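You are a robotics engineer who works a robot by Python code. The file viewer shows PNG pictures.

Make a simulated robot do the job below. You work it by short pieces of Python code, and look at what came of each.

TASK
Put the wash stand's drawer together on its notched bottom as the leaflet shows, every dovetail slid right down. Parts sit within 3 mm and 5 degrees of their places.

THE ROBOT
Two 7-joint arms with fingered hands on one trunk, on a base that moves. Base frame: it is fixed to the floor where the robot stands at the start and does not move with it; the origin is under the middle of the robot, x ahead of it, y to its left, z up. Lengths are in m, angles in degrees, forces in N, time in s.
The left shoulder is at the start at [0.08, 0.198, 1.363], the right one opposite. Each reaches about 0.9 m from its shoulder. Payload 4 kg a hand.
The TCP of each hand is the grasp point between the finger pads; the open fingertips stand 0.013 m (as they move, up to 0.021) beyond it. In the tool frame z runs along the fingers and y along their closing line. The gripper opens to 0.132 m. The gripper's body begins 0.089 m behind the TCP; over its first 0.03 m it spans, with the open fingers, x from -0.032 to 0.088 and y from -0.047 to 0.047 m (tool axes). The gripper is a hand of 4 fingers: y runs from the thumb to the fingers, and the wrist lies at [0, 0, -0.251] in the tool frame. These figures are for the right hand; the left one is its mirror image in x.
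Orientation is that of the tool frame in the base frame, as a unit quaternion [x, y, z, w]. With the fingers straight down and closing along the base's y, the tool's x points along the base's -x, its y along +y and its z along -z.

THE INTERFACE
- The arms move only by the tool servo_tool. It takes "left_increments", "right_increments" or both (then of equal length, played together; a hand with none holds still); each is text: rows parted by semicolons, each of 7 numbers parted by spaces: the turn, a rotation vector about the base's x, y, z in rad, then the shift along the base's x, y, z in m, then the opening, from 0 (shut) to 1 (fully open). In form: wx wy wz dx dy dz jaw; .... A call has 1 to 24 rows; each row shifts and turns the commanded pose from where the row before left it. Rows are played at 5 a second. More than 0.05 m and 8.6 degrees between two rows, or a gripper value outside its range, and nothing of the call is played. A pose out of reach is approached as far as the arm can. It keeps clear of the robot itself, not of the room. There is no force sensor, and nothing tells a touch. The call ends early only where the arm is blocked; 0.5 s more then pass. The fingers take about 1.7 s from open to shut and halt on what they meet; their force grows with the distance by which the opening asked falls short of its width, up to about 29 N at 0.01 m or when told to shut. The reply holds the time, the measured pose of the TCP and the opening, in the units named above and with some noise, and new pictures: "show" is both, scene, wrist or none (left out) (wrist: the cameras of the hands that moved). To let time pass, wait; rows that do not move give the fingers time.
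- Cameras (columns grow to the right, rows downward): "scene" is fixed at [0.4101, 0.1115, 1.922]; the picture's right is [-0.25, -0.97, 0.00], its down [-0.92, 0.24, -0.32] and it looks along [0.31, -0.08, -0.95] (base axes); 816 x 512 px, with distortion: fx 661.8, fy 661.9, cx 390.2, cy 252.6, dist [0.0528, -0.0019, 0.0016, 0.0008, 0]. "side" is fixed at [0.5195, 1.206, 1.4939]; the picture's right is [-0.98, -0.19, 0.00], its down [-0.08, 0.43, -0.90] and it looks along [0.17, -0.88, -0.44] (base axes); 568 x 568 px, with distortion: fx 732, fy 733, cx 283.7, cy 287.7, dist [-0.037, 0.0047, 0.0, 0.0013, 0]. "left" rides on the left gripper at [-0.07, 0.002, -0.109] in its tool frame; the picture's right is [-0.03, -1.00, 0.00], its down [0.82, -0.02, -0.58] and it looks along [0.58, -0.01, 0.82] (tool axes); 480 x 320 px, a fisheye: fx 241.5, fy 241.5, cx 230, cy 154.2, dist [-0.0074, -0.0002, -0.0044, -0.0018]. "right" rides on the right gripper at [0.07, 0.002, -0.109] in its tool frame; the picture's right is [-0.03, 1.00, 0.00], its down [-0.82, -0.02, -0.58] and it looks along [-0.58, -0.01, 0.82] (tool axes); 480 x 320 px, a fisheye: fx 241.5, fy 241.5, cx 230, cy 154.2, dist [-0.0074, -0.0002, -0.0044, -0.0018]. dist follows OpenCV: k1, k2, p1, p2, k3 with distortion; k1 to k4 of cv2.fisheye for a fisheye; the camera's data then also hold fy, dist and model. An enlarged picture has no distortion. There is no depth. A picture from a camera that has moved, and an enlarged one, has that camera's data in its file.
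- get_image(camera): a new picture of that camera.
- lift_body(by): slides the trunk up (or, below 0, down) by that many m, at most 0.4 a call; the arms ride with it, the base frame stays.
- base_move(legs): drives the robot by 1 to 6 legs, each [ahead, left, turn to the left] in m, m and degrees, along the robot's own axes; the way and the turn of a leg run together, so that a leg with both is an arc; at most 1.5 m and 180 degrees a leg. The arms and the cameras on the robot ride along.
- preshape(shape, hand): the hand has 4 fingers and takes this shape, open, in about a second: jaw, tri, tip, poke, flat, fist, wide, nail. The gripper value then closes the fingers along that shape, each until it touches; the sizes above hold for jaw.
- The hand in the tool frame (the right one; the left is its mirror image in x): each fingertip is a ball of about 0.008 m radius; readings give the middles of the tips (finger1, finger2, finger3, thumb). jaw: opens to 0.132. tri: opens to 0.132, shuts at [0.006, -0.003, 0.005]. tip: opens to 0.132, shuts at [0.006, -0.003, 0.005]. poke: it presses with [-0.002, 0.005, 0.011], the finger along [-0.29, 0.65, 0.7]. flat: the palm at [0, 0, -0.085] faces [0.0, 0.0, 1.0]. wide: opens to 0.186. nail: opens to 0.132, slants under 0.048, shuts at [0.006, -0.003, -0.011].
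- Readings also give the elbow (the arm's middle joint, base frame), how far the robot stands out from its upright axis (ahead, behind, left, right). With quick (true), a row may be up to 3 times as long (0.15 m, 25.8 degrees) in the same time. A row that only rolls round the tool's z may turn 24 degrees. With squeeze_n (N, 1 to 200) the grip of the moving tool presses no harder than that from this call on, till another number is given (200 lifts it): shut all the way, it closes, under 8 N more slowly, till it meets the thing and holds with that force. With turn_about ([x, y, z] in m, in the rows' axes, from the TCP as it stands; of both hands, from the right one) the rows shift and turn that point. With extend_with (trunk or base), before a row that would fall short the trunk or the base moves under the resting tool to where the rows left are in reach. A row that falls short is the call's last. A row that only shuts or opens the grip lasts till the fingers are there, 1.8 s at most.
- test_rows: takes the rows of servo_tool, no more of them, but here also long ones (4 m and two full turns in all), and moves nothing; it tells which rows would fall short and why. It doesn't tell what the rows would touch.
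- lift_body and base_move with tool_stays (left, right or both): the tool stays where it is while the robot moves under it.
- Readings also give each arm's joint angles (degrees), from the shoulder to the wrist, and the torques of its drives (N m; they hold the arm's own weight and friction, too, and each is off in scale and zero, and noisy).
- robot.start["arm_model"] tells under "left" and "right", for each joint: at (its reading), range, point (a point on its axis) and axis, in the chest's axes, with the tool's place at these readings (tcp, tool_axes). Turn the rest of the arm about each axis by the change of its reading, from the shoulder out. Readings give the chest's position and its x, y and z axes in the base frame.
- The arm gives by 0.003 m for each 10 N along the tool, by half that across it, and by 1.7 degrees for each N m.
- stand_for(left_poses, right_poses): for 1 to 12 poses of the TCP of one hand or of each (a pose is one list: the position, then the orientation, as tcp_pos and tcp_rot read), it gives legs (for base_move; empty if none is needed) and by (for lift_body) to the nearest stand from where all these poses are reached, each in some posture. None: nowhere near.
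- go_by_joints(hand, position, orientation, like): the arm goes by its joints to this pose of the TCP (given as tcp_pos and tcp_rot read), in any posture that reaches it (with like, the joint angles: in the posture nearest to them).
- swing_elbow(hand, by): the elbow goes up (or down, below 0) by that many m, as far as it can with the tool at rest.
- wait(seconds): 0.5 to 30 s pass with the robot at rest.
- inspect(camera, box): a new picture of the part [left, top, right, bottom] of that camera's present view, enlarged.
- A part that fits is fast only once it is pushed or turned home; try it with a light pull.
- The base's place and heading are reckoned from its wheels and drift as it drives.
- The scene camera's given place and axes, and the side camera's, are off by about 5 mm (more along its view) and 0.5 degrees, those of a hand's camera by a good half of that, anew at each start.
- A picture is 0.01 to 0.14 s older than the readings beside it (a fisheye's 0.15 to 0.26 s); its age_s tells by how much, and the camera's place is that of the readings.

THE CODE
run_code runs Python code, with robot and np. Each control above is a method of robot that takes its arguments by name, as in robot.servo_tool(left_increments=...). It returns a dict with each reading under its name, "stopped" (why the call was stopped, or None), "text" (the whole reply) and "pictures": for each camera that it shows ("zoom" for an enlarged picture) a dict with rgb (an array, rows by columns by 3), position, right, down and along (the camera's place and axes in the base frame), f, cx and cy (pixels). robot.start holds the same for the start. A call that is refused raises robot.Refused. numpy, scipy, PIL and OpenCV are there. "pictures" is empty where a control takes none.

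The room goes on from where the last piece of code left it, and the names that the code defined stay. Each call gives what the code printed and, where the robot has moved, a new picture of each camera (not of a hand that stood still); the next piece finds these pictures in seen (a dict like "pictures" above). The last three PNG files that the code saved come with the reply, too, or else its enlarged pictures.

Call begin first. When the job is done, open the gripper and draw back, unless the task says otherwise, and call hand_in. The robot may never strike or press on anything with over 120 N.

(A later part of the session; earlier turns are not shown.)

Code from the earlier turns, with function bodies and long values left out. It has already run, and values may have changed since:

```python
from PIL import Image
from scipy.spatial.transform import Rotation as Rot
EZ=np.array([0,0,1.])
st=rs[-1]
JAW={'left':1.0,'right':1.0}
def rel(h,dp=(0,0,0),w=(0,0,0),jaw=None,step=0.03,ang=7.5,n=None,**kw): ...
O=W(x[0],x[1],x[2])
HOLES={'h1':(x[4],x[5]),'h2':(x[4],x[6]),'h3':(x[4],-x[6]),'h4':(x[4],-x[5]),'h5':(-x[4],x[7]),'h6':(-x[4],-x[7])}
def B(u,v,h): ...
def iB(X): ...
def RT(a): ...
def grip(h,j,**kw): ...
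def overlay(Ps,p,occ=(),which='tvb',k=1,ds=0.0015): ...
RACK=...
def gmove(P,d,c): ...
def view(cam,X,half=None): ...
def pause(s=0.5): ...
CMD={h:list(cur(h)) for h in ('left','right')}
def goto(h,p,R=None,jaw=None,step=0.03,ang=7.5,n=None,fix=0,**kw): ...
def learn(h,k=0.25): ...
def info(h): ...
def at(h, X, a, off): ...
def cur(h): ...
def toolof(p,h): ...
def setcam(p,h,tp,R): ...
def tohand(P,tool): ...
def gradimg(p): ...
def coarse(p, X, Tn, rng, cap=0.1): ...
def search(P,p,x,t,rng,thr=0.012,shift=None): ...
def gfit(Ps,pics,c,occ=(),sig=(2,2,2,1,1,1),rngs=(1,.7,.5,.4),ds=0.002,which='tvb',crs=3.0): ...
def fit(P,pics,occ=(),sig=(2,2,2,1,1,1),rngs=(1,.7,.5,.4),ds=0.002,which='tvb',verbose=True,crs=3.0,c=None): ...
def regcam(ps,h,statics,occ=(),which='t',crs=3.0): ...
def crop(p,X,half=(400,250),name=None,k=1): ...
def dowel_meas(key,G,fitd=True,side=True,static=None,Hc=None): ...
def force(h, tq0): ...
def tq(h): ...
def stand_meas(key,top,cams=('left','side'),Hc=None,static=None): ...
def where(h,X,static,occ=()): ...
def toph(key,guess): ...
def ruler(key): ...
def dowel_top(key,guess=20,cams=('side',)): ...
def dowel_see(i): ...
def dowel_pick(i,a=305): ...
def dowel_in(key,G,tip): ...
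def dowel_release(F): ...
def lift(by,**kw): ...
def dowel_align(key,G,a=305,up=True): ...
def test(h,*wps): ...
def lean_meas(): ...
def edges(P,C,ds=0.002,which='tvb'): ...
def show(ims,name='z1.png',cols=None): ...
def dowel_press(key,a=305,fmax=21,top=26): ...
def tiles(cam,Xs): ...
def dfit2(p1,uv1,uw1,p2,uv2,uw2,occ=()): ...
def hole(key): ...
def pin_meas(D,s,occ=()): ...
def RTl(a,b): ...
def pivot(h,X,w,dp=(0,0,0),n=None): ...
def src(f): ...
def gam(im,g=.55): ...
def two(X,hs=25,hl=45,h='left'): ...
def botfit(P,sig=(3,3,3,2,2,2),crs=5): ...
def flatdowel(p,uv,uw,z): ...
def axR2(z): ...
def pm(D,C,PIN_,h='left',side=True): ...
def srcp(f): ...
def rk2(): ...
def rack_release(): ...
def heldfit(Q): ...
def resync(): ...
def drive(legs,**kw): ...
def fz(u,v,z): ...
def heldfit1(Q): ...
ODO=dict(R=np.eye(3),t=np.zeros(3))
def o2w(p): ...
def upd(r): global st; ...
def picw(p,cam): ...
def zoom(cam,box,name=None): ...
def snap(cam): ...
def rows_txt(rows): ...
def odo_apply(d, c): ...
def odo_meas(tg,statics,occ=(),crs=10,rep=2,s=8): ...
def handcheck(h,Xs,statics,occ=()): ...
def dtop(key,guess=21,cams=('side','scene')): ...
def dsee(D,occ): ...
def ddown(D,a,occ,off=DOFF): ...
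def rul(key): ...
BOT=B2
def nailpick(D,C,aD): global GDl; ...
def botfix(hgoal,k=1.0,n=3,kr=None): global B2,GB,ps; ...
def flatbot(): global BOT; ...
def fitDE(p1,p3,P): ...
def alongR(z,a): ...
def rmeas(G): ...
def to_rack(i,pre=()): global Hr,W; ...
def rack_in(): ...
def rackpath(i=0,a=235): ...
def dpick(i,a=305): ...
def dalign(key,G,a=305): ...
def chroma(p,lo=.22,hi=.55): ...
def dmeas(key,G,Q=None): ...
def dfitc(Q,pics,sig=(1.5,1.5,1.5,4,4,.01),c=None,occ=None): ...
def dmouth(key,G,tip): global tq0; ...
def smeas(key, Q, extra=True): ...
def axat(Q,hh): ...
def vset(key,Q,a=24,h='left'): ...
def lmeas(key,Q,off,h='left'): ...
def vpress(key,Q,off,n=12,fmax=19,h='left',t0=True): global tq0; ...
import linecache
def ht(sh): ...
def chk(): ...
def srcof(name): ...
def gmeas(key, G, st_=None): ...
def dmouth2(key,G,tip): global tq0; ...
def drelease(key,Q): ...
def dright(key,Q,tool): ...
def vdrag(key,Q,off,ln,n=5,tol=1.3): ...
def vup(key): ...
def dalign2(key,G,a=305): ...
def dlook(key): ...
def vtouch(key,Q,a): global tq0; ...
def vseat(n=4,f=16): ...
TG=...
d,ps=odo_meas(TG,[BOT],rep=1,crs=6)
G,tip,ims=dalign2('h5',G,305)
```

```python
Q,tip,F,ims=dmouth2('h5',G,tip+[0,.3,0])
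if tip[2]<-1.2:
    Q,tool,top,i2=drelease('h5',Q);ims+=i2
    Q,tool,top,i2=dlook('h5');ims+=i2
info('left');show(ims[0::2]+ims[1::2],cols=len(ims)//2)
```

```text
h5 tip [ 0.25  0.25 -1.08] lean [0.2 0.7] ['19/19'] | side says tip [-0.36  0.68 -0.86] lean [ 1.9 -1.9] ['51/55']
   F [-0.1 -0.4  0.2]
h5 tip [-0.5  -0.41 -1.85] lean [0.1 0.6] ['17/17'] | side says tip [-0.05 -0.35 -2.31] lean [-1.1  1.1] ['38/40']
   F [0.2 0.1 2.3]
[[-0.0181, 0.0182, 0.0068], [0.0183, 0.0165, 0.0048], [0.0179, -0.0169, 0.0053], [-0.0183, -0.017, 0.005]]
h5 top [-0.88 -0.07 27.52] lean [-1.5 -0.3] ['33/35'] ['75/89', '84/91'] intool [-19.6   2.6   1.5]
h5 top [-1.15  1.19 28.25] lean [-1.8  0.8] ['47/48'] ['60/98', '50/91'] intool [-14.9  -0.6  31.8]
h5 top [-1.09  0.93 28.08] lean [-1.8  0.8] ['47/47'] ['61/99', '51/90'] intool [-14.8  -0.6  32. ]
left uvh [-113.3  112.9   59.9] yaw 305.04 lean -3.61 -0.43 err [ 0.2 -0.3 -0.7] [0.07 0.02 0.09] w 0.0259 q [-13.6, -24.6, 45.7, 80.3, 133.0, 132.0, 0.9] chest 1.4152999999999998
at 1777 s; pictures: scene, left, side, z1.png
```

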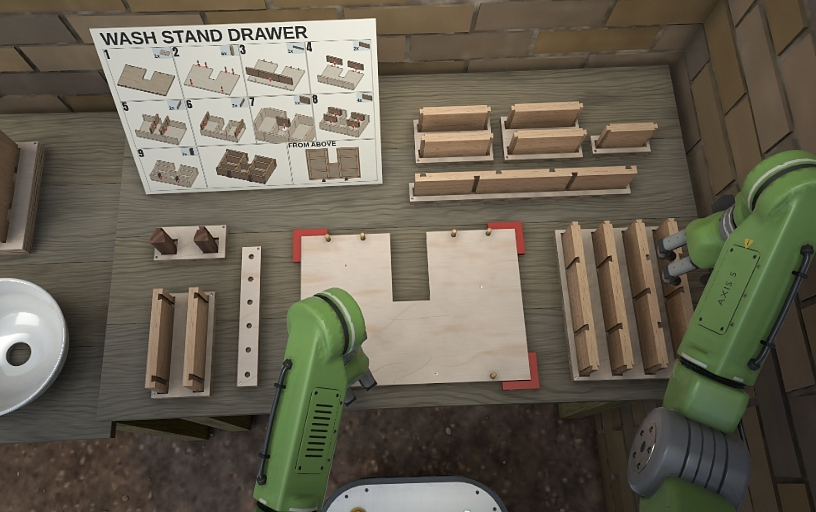

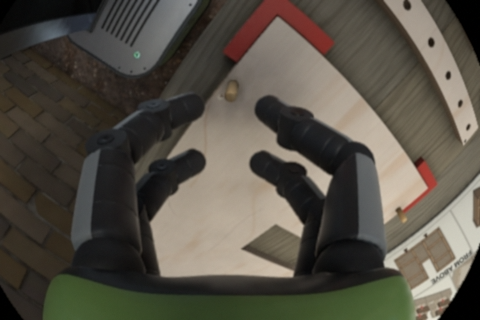

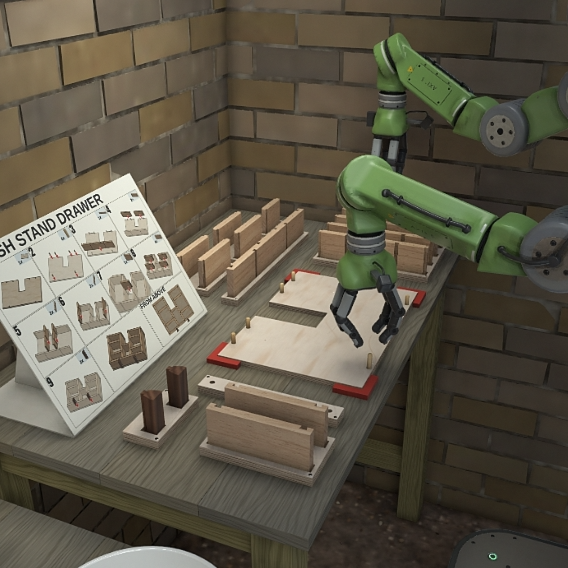

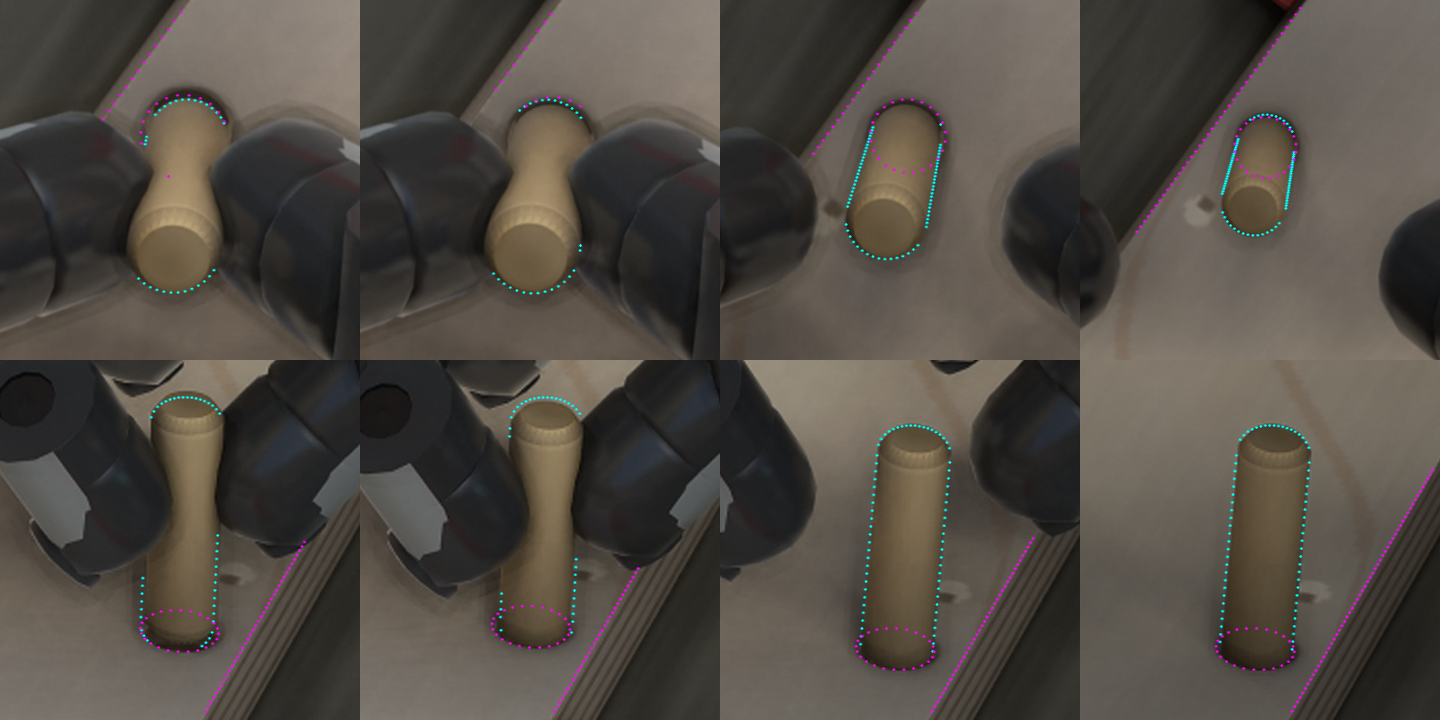

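```python
Q['t']=hole('h5')+Q['R'][:,2]*.028
Q1,off,ln,ims=vtouch('h5',Q,0);show(ims[0::2]+ims[1::2],cols=len(ims)//2)
```

```text
off [17.6    0.175 12.6  ]
left uvh [-140.9  124.9   44.3] yaw 0.09 lean -0.20 -0.25 err [-0.  -0.1 -0.3] [-0.25  0.2   0.09] w 0.0 q [-13.4, -27.0, 34.5, 93.9, 135.3, 126.7, 59.0] chest 1.4152999999999998
h5 top [-0.99  0.32 27.33] lean [-1.4  0.2] [] ['59/62', '73/73'] intool [17.6  0.7 17.9]
   top-V [0.14 0.49 4.6 ]
h5 top [-0.9  -0.32 28.85] lean [-1.5 -0.3] ['10/10'] ['49/69', '65/68'] intool [16.4  0.7 13.4]
   top-V [-1.23 -0.21  1.62]
h5 top [-1.35  1.11 29.69] lean [-1.7 -0.3] ['2/4'] ['37/62', '74/82'] intool [17.2  1.1 12.6]
   top-V [0.03 1.69 1.74]
h5 top [-1.09  0.43 28.85] lean [-1.5 -0. ] ['7/9'] ['52/67', '68/70'] intool [17.9 -0.5 14.2]
   top-V [ 0.49 -0.58  2.48]
h5 top [-1.11  0.43 29.07] lean [-1.6 -0.2] [] ['48/65', '68/72'] intool [17.3  0.  12.9]
   top-V [-0.06 -0.09  1.39]
[0.8 0.3 0.2]
[0.5 0.7 3.4]
lean [-1.5222 -0.7013] 27.931000075281375 ['55/60', '66/66']
F [0.2 0.7 3.8] lean [-1.3  0.2] 27.4 ['54/56', '64/64'] [0.5 0.2]
F [0.2 0.9 3.6] lean [-1.4  0.3] 27.3 ['53/55', '63/64'] [ 0.4 -0.1]
F [0.3 0.6 1.3] lean [ 0.4 -1.3] 28.0 ['46/56', '64/66'] [ 0.5 -0.1]
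F [0.4 0.6 3.2] lean [ 0.6 -0.6] 28.0 ['45/54', '63/64'] [-0.1  0.4]
at 1794 s; pictures: scene, left, side, z1.png
```

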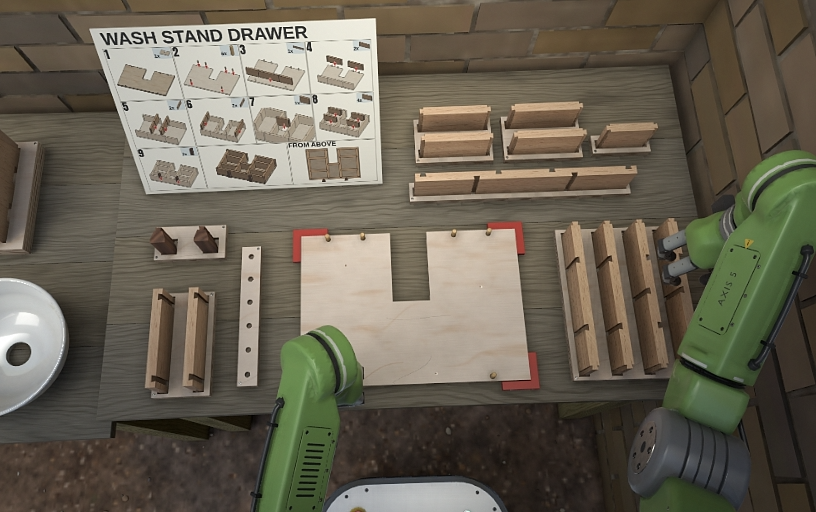

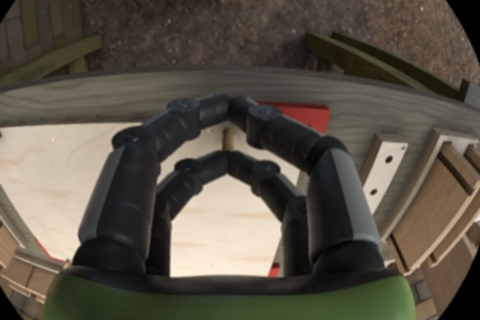

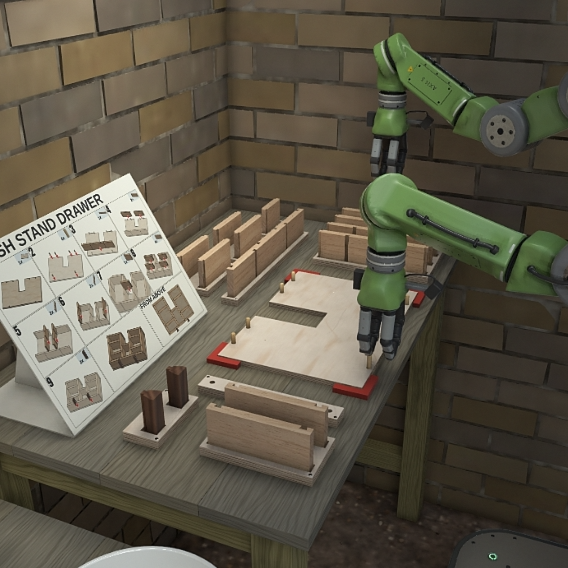

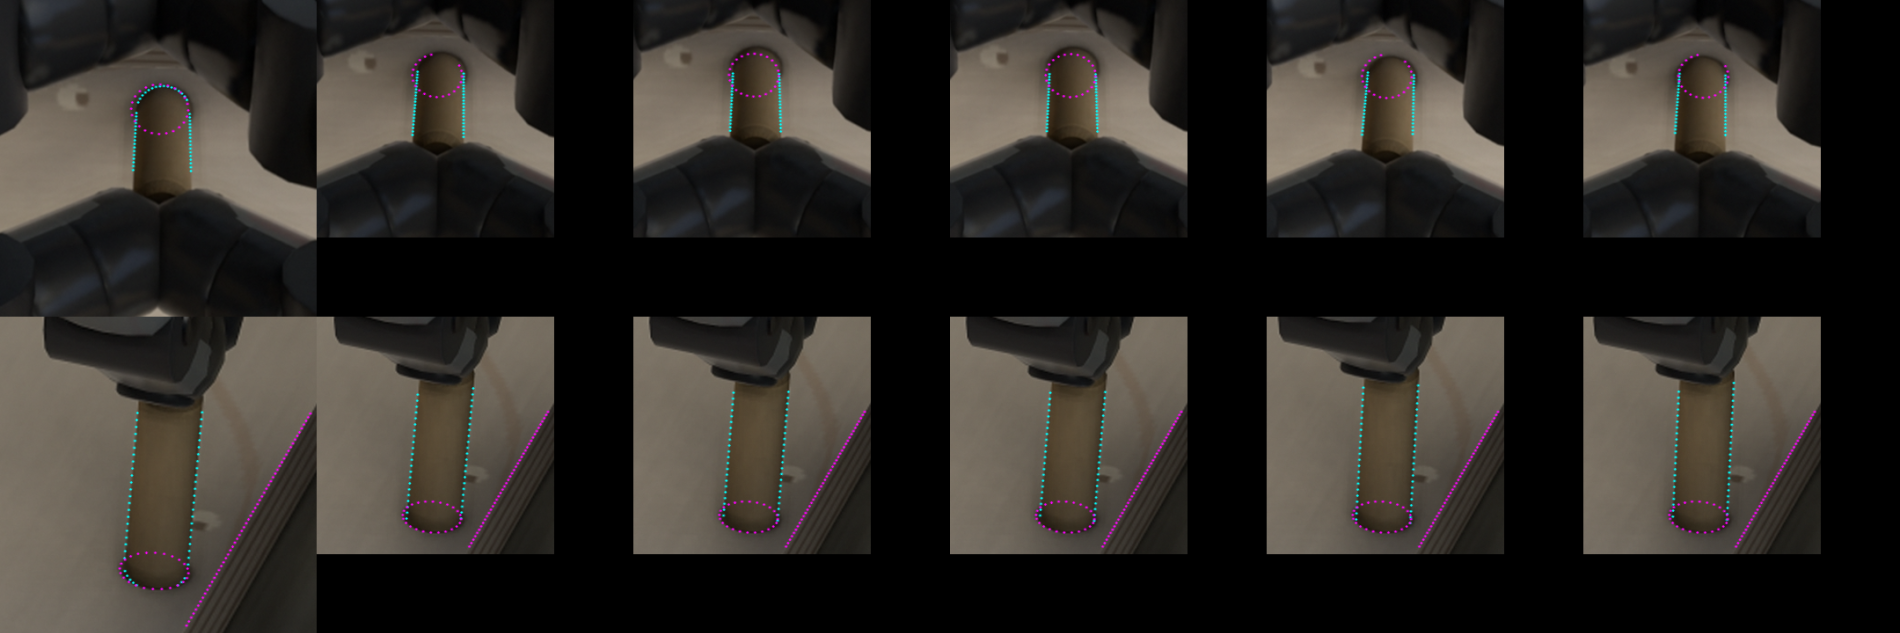

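```python
Q1,ln,hV,F,ims=vpress('h5',Q1,off,n=13,t0=False,fmax=20)
if np.hypot(*ln)<4 and hV<21:
    vseat();Q2,i0=vup('h5')
show(ims[0::2]+ims[1::2],cols=len(ims)//2)
```

```text
F [0.1 0.7 6.8] lean [1.6 0.4] V h 26.0 cmd 37.0 ['49/50', '54/54'] [0. 0.]
F [0.1 0.8 8.5] lean [0.8 0.8] V h 26.5 cmd 35.5 ['53/57', '60/61'] [-0.4  0. ]
F [-0.2  0.7 10.8] lean [ 0.3 -1.2] V h 25.2 cmd 34.0 ['38/52', '60/61'] [-0.2 -0.2]
F [-0.9  0.8 10. ] lean [ 0.6 -0.6] V h 22.8 cmd 32.5 ['40/45', '54/54'] [0.  0.3]
F [-0.6  0.6  9.5] lean [ 2.  -0.3] V h 22.3 cmd 31.0 ['32/37', '48/49'] [0. 0.]
F [0.  0.9 9.3] lean [ 0.3 -2. ] V h 21.7 cmd 29.5 ['35/40', '46/46'] [-0.5  0. ]
F [-0.6  0.9 14.4] lean [ 1.6 -2. ] V h 21.1 cmd 28.0 ['34/39', '46/46'] [0.  0.4]
F [-0.7  0.2 17.3] lean [ 0.8 -1.1] V h 21.2 cmd 26.5 ['36/41', '48/48'] [-0.3  0.4]
F [-1.3  0.4 20.8] lean [1.6 0.2] V h 21.7 cmd 25.0 ['42/48', '48/48'] [0.  0.3]
at 1805 s; pictures: scene, left, side, z1.png
```

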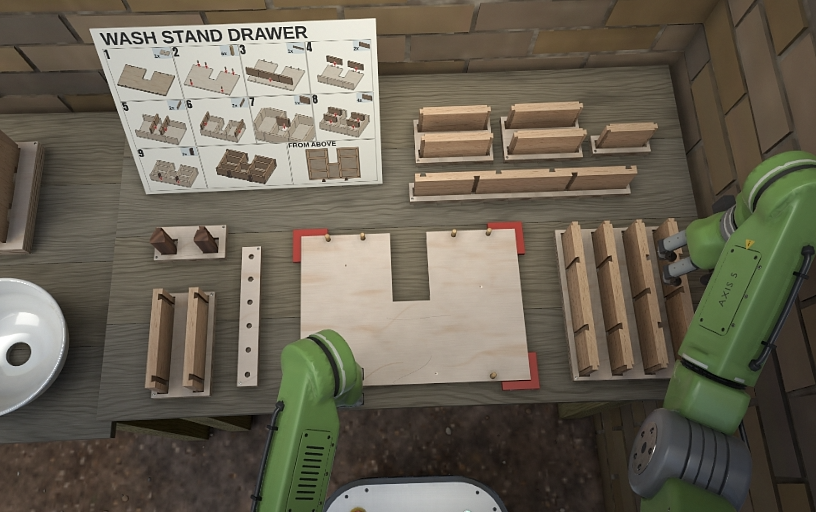

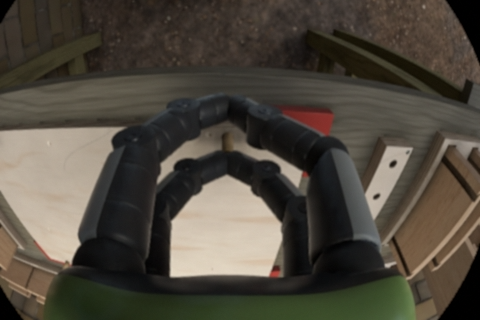

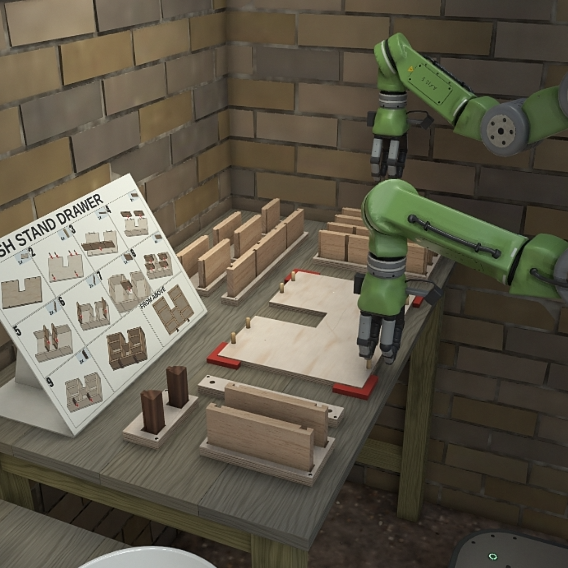

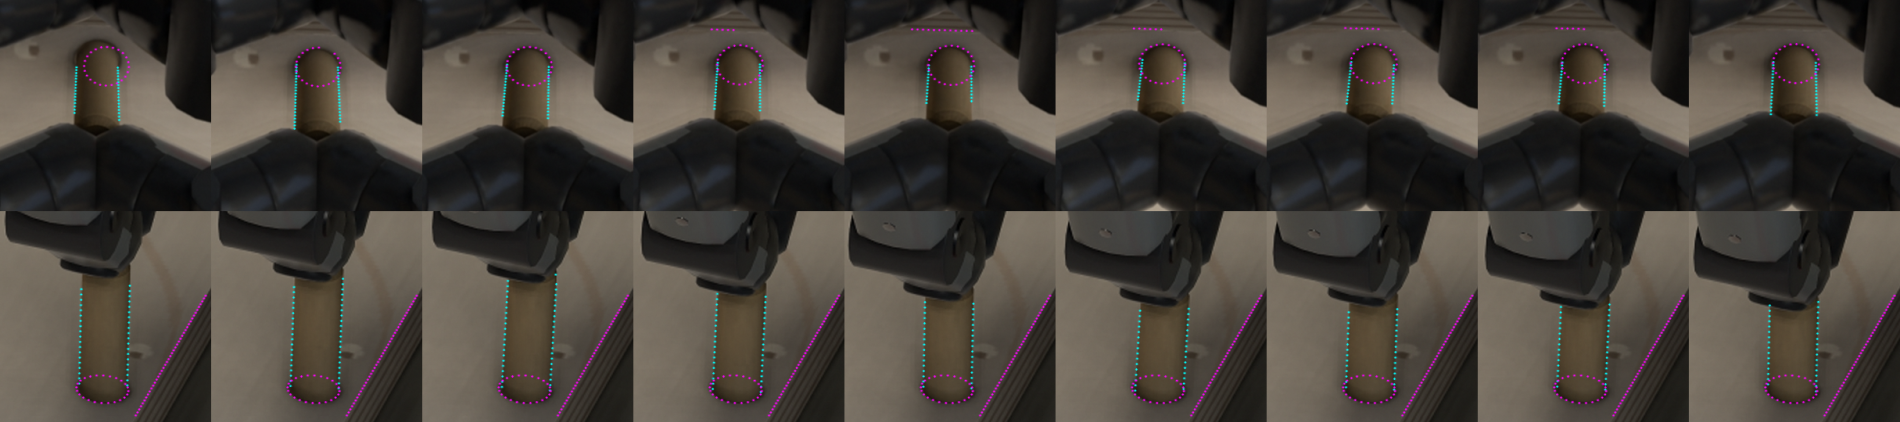

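```python
Q2,i0=vup('h5')
rel('left',EZ*.06,step=.02);grip('left',.2);goto('left',B(-.08,.30,.15),RT(20));goto('left',B(-.1,.45,.17),RT(45));pause();info('left')
ps=flatbot();ims=[]
for k in HOLES:
    Q2,i2=dtop(k);ims+=i2
show(ims[0::2]+ims[1::2],cols=6)
```

```text
h5 top [-0.41 -0.04 19.51] zlean [-0.7  0. ] ['66/69']
left uvh [-101.3  451.8  169.7] yaw 44.89 lean -0.26 -0.01 err [-1.3  1.8 -0.3] [-0.01  0.26 -0.11] w 0.0261 q [39.1, -9.8, 55.6, 68.6, 116.3, 152.2, 32.4] chest 1.4179999999999997
bottom top uvh [ 0.32 -0.33 -0.12] yaw 0.08 zlean(u,v) -0.02 -0.02 | sd [0.02 0.02 0.05] [0.01 0.01 0.01] | in ['189/227', '199/225', '128/151', '213/243', '158/167', '73/93', '12/34']
h1 top [-0.27  0.18 19.83] zlean [-0.4  0.7] ['64/69', '60/67']
h2 top [-0.2   0.03 18.96] zlean [-0.5 -0. ] ['53/64']
h3 top [-0.21 -0.23 19.59] zlean [-0.5 -0.5] ['57/66']
h4 top [-0.23 -0.18 19.28] zlean [-0.4 -0.1] ['61/65']
h5 top [-0.43 -0.02 19.54] zlean [-0.6 -0.5] ['66/69', '37/50']
h6 top [-0.29  0.24 19.95] zlean [-0.2  0.8] ['66/69', '49/61']
at 1814 s; pictures: scene, left, side, z1.png
```

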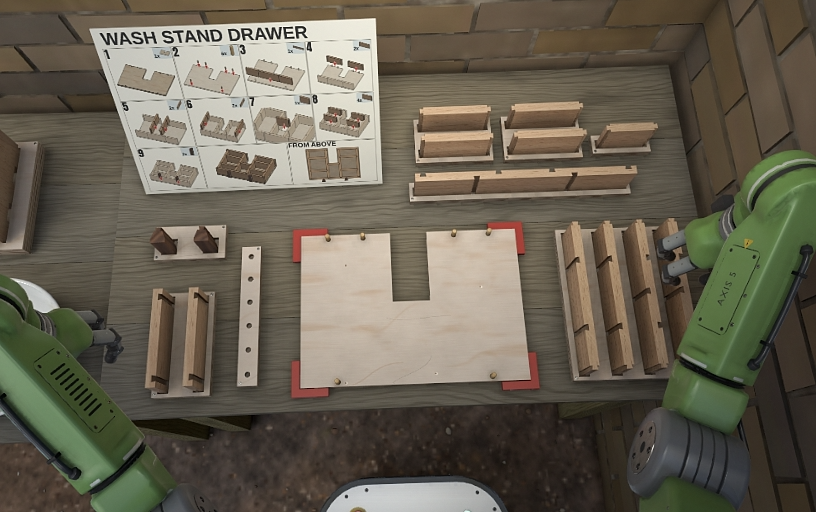

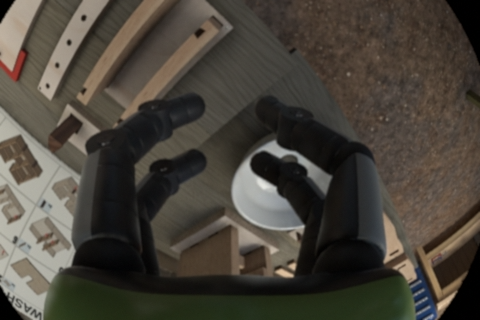

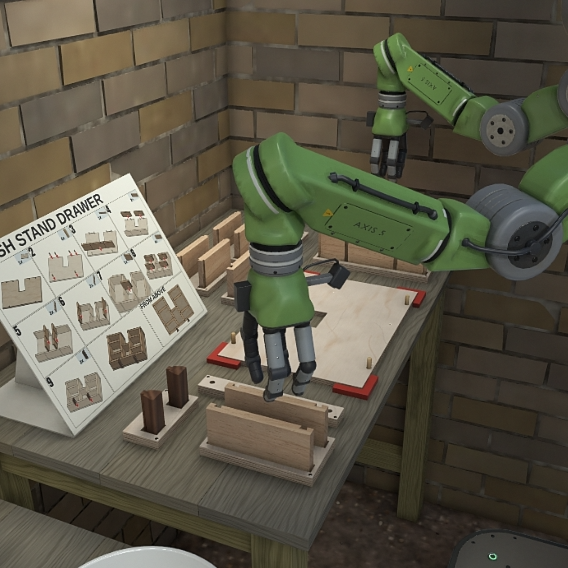

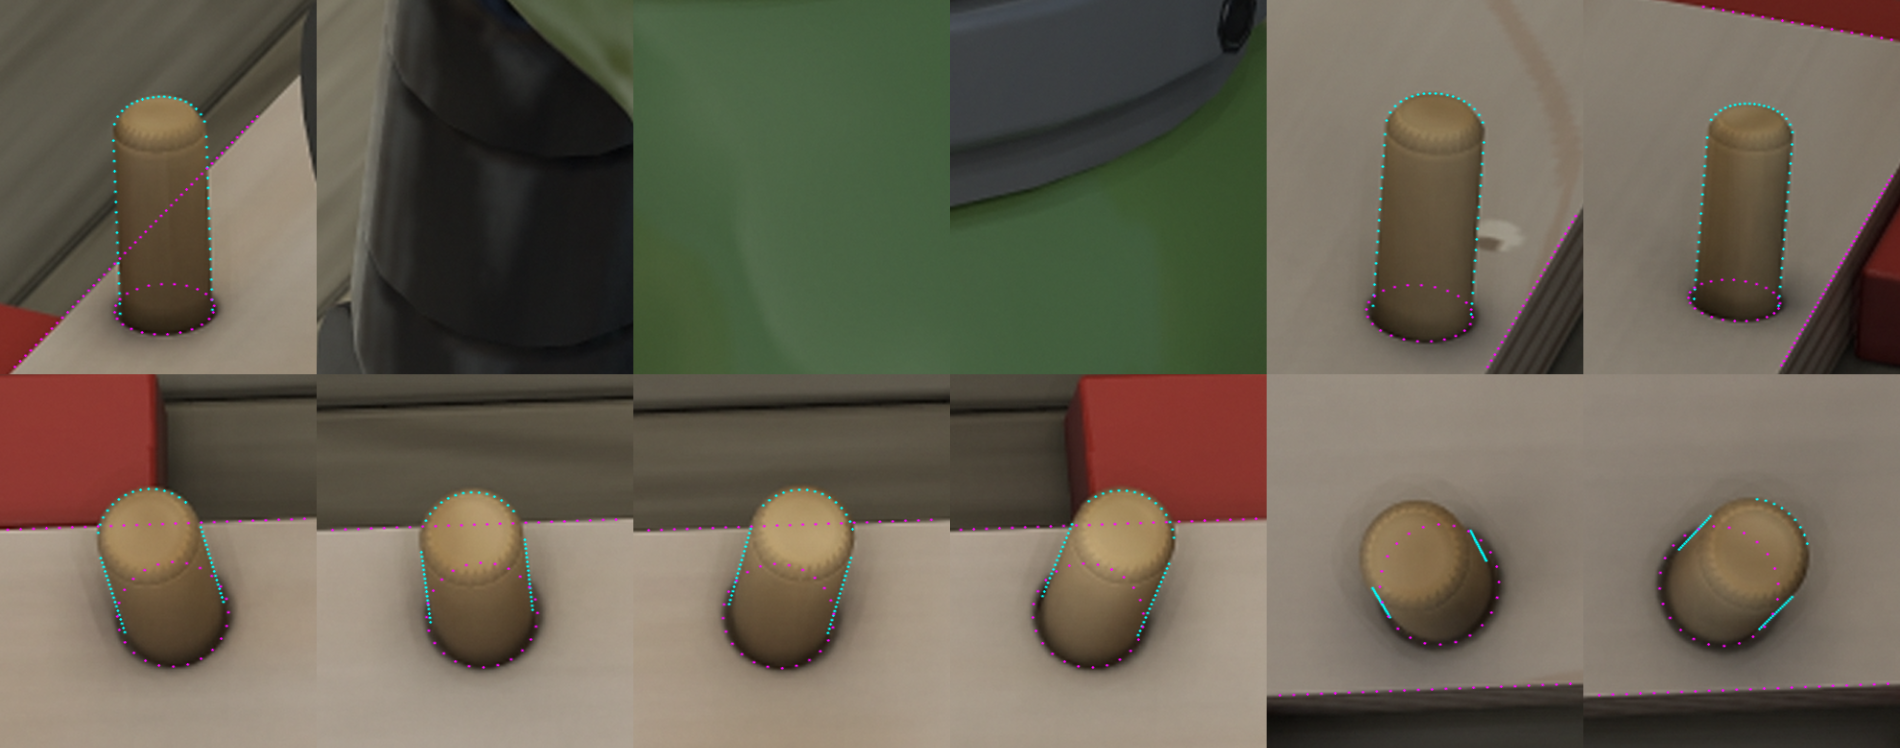

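```python
z=robot.inspect(camera='scene',box=[140,40,390,200])['pictures']['zoom'];Image.fromarray(z['rgb']).resize((1632,1024),Image.BICUBIC).save('z1.png')
drive([[.08,0,0]])
goto('left',B(-.05,.5,.17),RT(45));goto('left',B(-.33,.60,.17),RT(85));pause();info('left')
upd(robot.preshape(shape='jaw',hand='right'));JAW['right']=1;info('right')
```

```text
base [0.2527, 0.0933, -12.3] [-0.4193 -0.0012  0.5878] out [0.554, 0.275, 0.519, 0.448]
left uvh [-331.7  599.7  169.9] yaw 84.91 lean -0.17 0.15 err [-1.7 -0.3 -0.1] [ 0.15  0.17 -0.09] w 0.0266 q [88.7, -11.7, 56.8, 68.5, 118.5, 149.6, 24.9] chest 1.4226999999999999
right uvh [  81.  -388.   172.1] yaw 180.45 lean -0.25 0.20 err [-1.2  0.4 -0.2] [ 0.   -0.03 -0.  ] w 0.1243 q [24.0, 8.8, 36.9, 68.4, 116.9, 151.7, 2.2] chest 1.4226999999999999
at 1824 s; pictures: scene, right, left, side, z1.png
```

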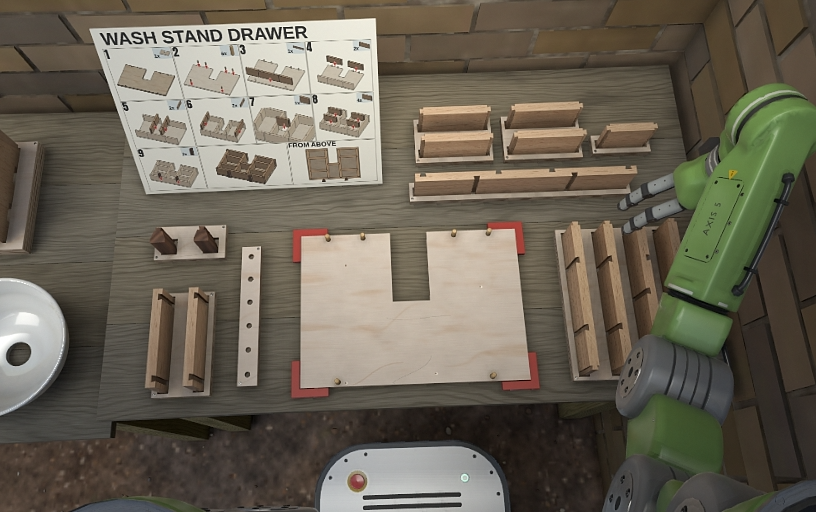

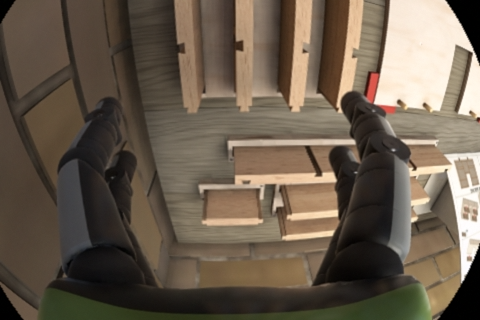

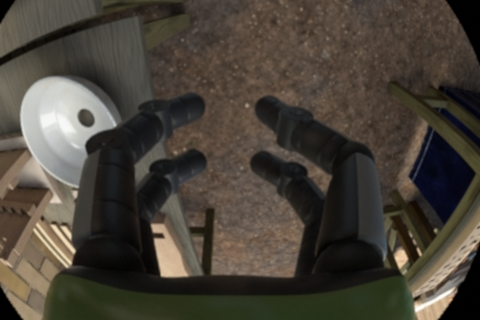

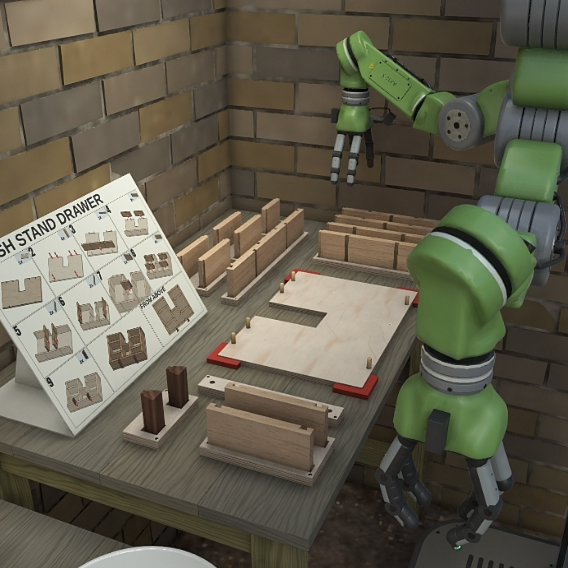

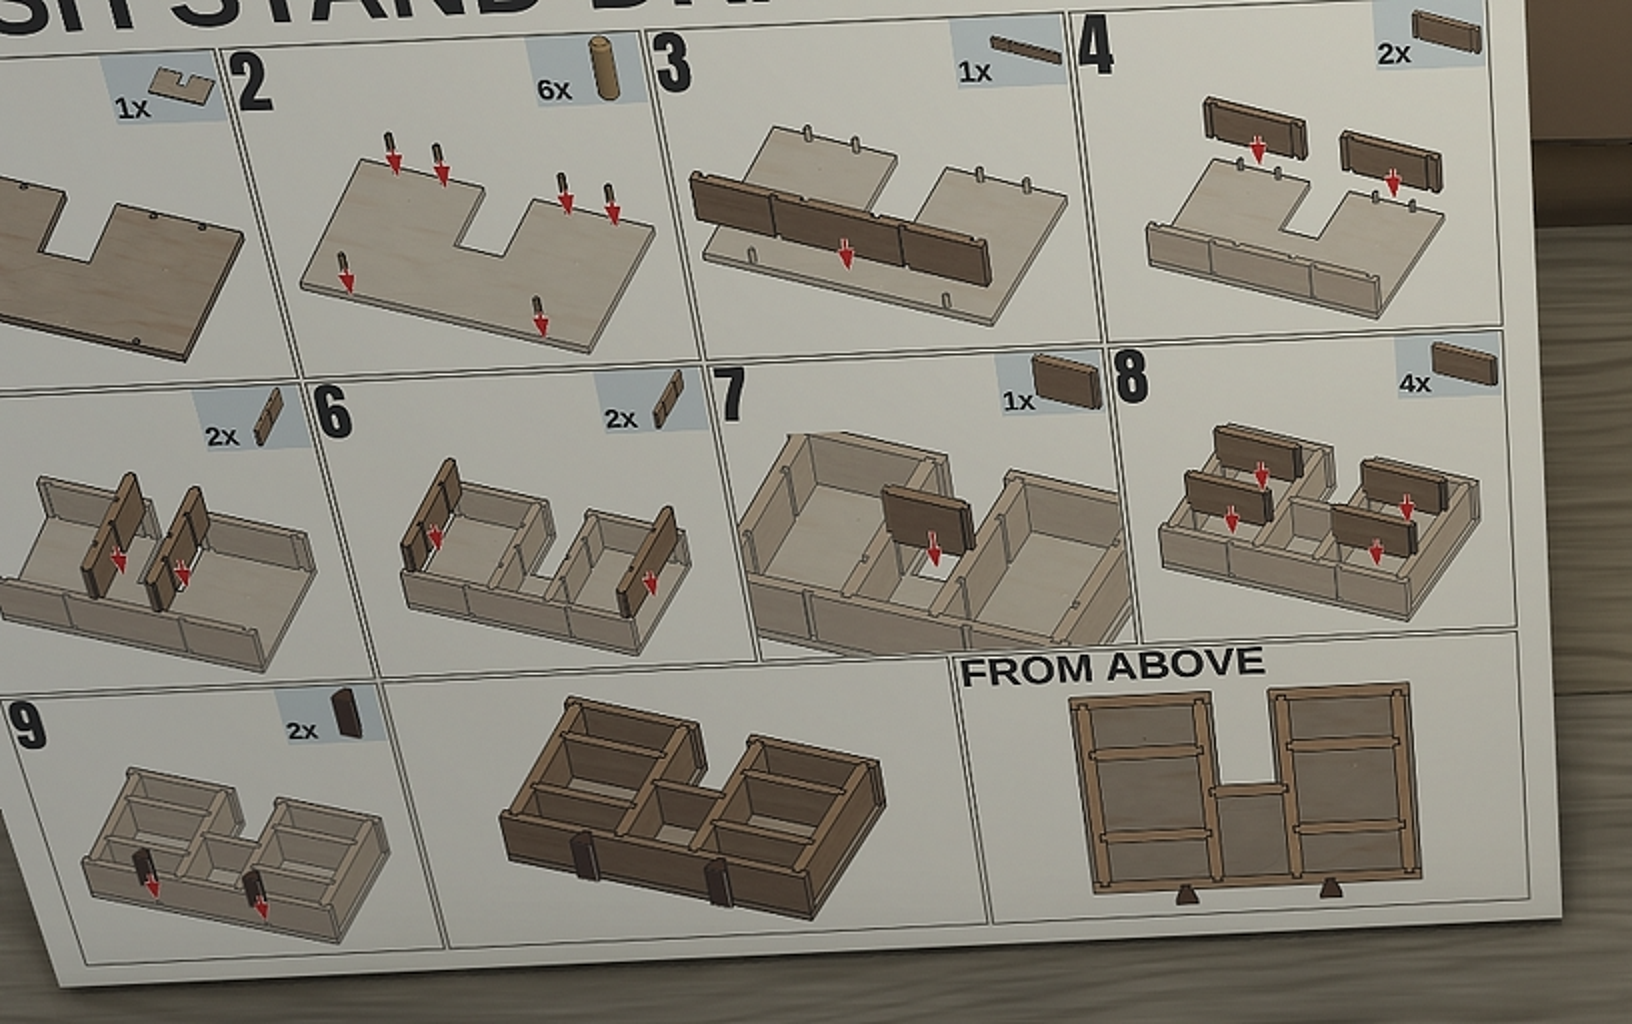

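```python
grip('right',.2);goto('left',B(-.42,.60,.17),RT(90))
goto('right',B(.05,-.2,.16),RT(225));goto('right',B(.0,-.08,.15),RT(270));pause();resync();info('right')
TG=[('right',B(.11,-.16,0)),('right',B(.02,0,0)),('right',B(-.11,-.16,0)),('right',B(.11,.1,0)),('right',B(-.11,.1,0))]
d,ps=odo_meas(TG,[BOT],rep=1,crs=6)
show([overlay([gmove(BOT,d,O)],p,which='t') for p in ps],cols=3)
F0=RACK['front']
test('right',(B(.205,-.2,.12),RT(270)),(B(.205,-.2,.047),RT(270)),(B(.205,-.2,.14),RT(270)),(B(-.1225,0,.14),RT(270)),(B(-.1225,0,.05),RT(270)))
```

```text
right uvh [  0.9 -79.5 149.4] yaw 269.81 lean 0.23 0.11 err [-0.  0.  0.] [-0. -0.  0.] w 0.0257 q [-19.2, -19.4, 52.8, 79.3, 120.2, 147.5, -40.6] chest 1.4257999999999997
seems moved [-0.11  0.82  0.54] [ 0.108 -0.138 -0.007] ['105/136', '84/84', '92/113', '93/93', '67/67']
test right [-122.    0.   50.] every row is in reach
at 1835 s; pictures: scene, right, left, side, z1.png
```

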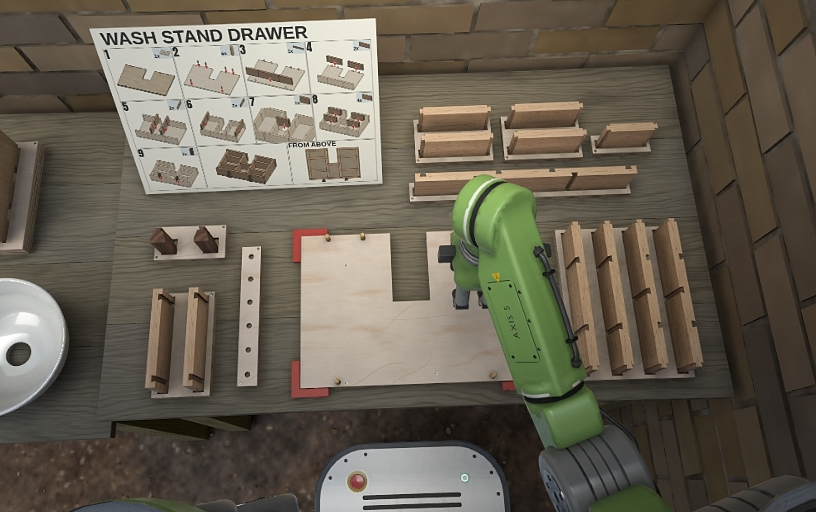

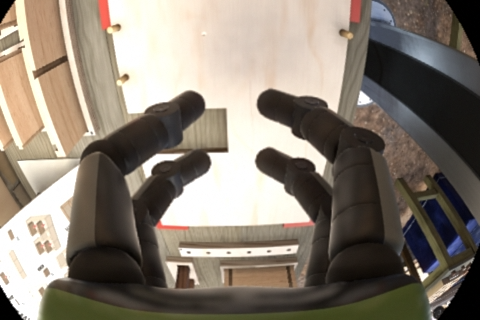

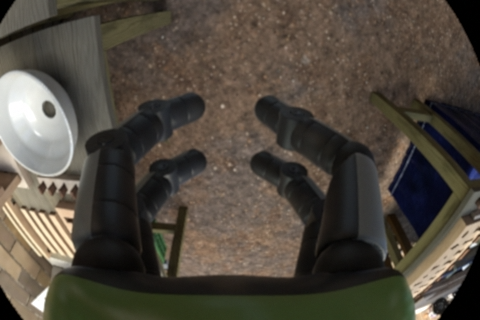

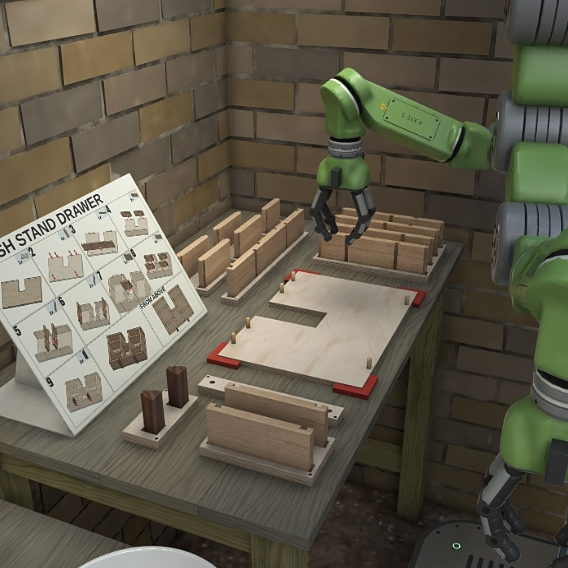

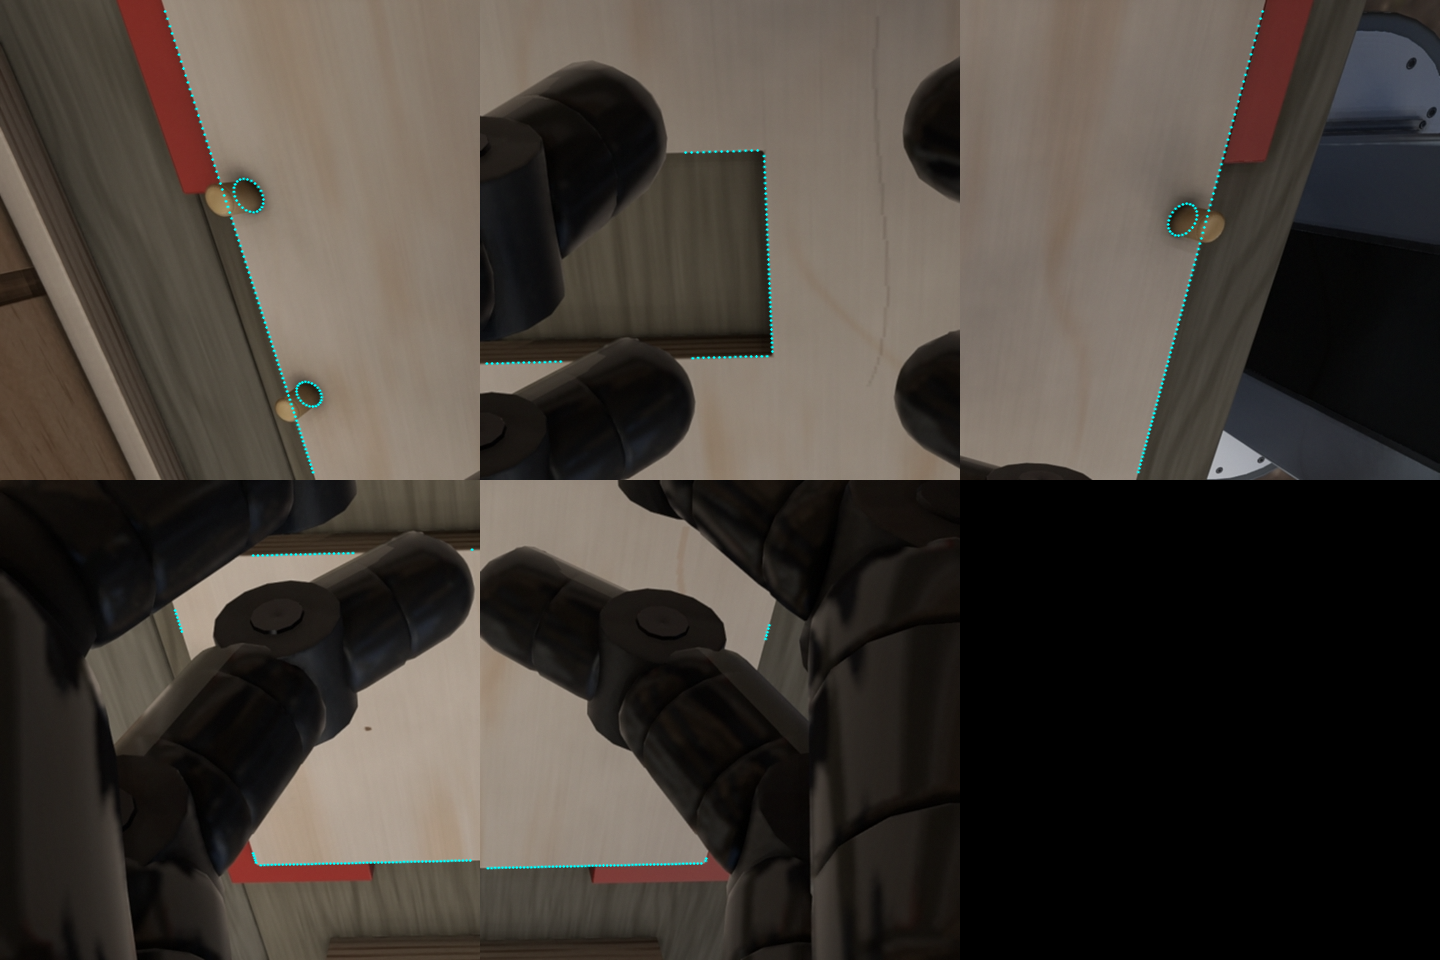

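```python
odo_apply(d,O)
def wviews(h,Xs,half=50):
    ps=[view(h,X,half) for X in Xs]
    ts=[toolof(p,h) for p in ps];tp=np.mean([t for t,R in ts],0);R=Rot.from_matrix([R for t,R in ts]).mean().as_matrix()
    return [setcam(p,h,tp,R) for p in ps],(tp,R)
def alongpts(h,xs,z=-17):
    sx=1 if h=='right' else -1;tp,R=cur(h);return [tp+R@np.array([sx*x,0,z])/1000 for x in xs]
def bsee(h,P,occ=(),xs=(70,0,-70),verbose=True):
    tp,R=cur(h);zt=((P['t']-tp)@R)[2]*1000
    ps,tool=wviews(h,alongpts(h,xs,zt))
    Q=fit(P,ps,occ=occ,sig=(2,2,1.5,.3,.3,.7),which='t',verbose=False,crs=3,ds=.0012)
    G=tohand(Q,tool);yw=np.degrees(np.arctan(G['R'][1,0]/G['R'][0,0]))
    if verbose: print('  top in tool',np.round(G['t']*1000,2),'yaw %.2f'%yw,Q['inl'])
    return Q,G,yw,ps
def bdown(h,P,a,dep=17,x=0,occ=(),jaw=.2,xs=(70,0,-70)):
    if JAW[h]!=jaw: grip(h,jaw)
    goto(h,*at(h,P['t']+[0,0,.05],a,[x,0,0]));pause();learn(h,.3)
    goto(h,*at(h,P['t']+[0,0,.022],a,[x,0,0]),step=.01);pause();learn(h,.3)
    Q,G,yw,ps=bsee(h,P,occ,xs);R=CMD[h][1]
    rel(h,R@(G['t']-[x/1000,0,-dep/1000]),R[:,2]*np.radians(yw)*.8,step=.008);pause()
    for k in range(4):
        Q,G,yw,ps=bsee(h,P,occ,xs);e=G['t']*1000-[x,0,-dep]
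        if abs(e[1])<.5 and abs(e[0])<1.2 and abs(yw)<.4: break
        R=CMD[h][1];rel(h,R@e/1000*.7,R[:,2]*np.radians(yw)*.7,n=2);pause()
    info(h);return Q,G,ps
lift(-.04)
goto('right',B(.15,-.2,.125),RT(270))
Q,G,ps=bdown('right',RACK['front'],270,occ=[RACK['d3'],RACK['d1']])
show([overlay([Q],p,which='t') for p in ps])
```

```text
trunk 1.3869
  top in tool [ 0.3  -1.64 20.27] yaw 0.35 ['91/99', '94/115', '211/219']
  top in tool [ -1.38   0.25 -16.65] yaw -0.18 ['72/72', '102/102', '207/267']
  top in tool [ -0.44   0.5  -17.3 ] yaw -0.17 ['71/71', '101/101', '207/262']
  top in tool [  0.5    0.46 -17.01] yaw -0.18 ['73/73', '99/99', '212/254']
right uvh [ 205.  -199.8   48.1] yaw 269.82 lean -0.41 0.04 err [-0.8 -0.7  0.1] [-0.    0.31 -0.26] w 0.0257 q [-0.1, 33.0, 16.4, 40.9, 144.4, 110.4, -35.7] chest 1.387
at 1846 s; pictures: scene, right, left, side, z1.png
```

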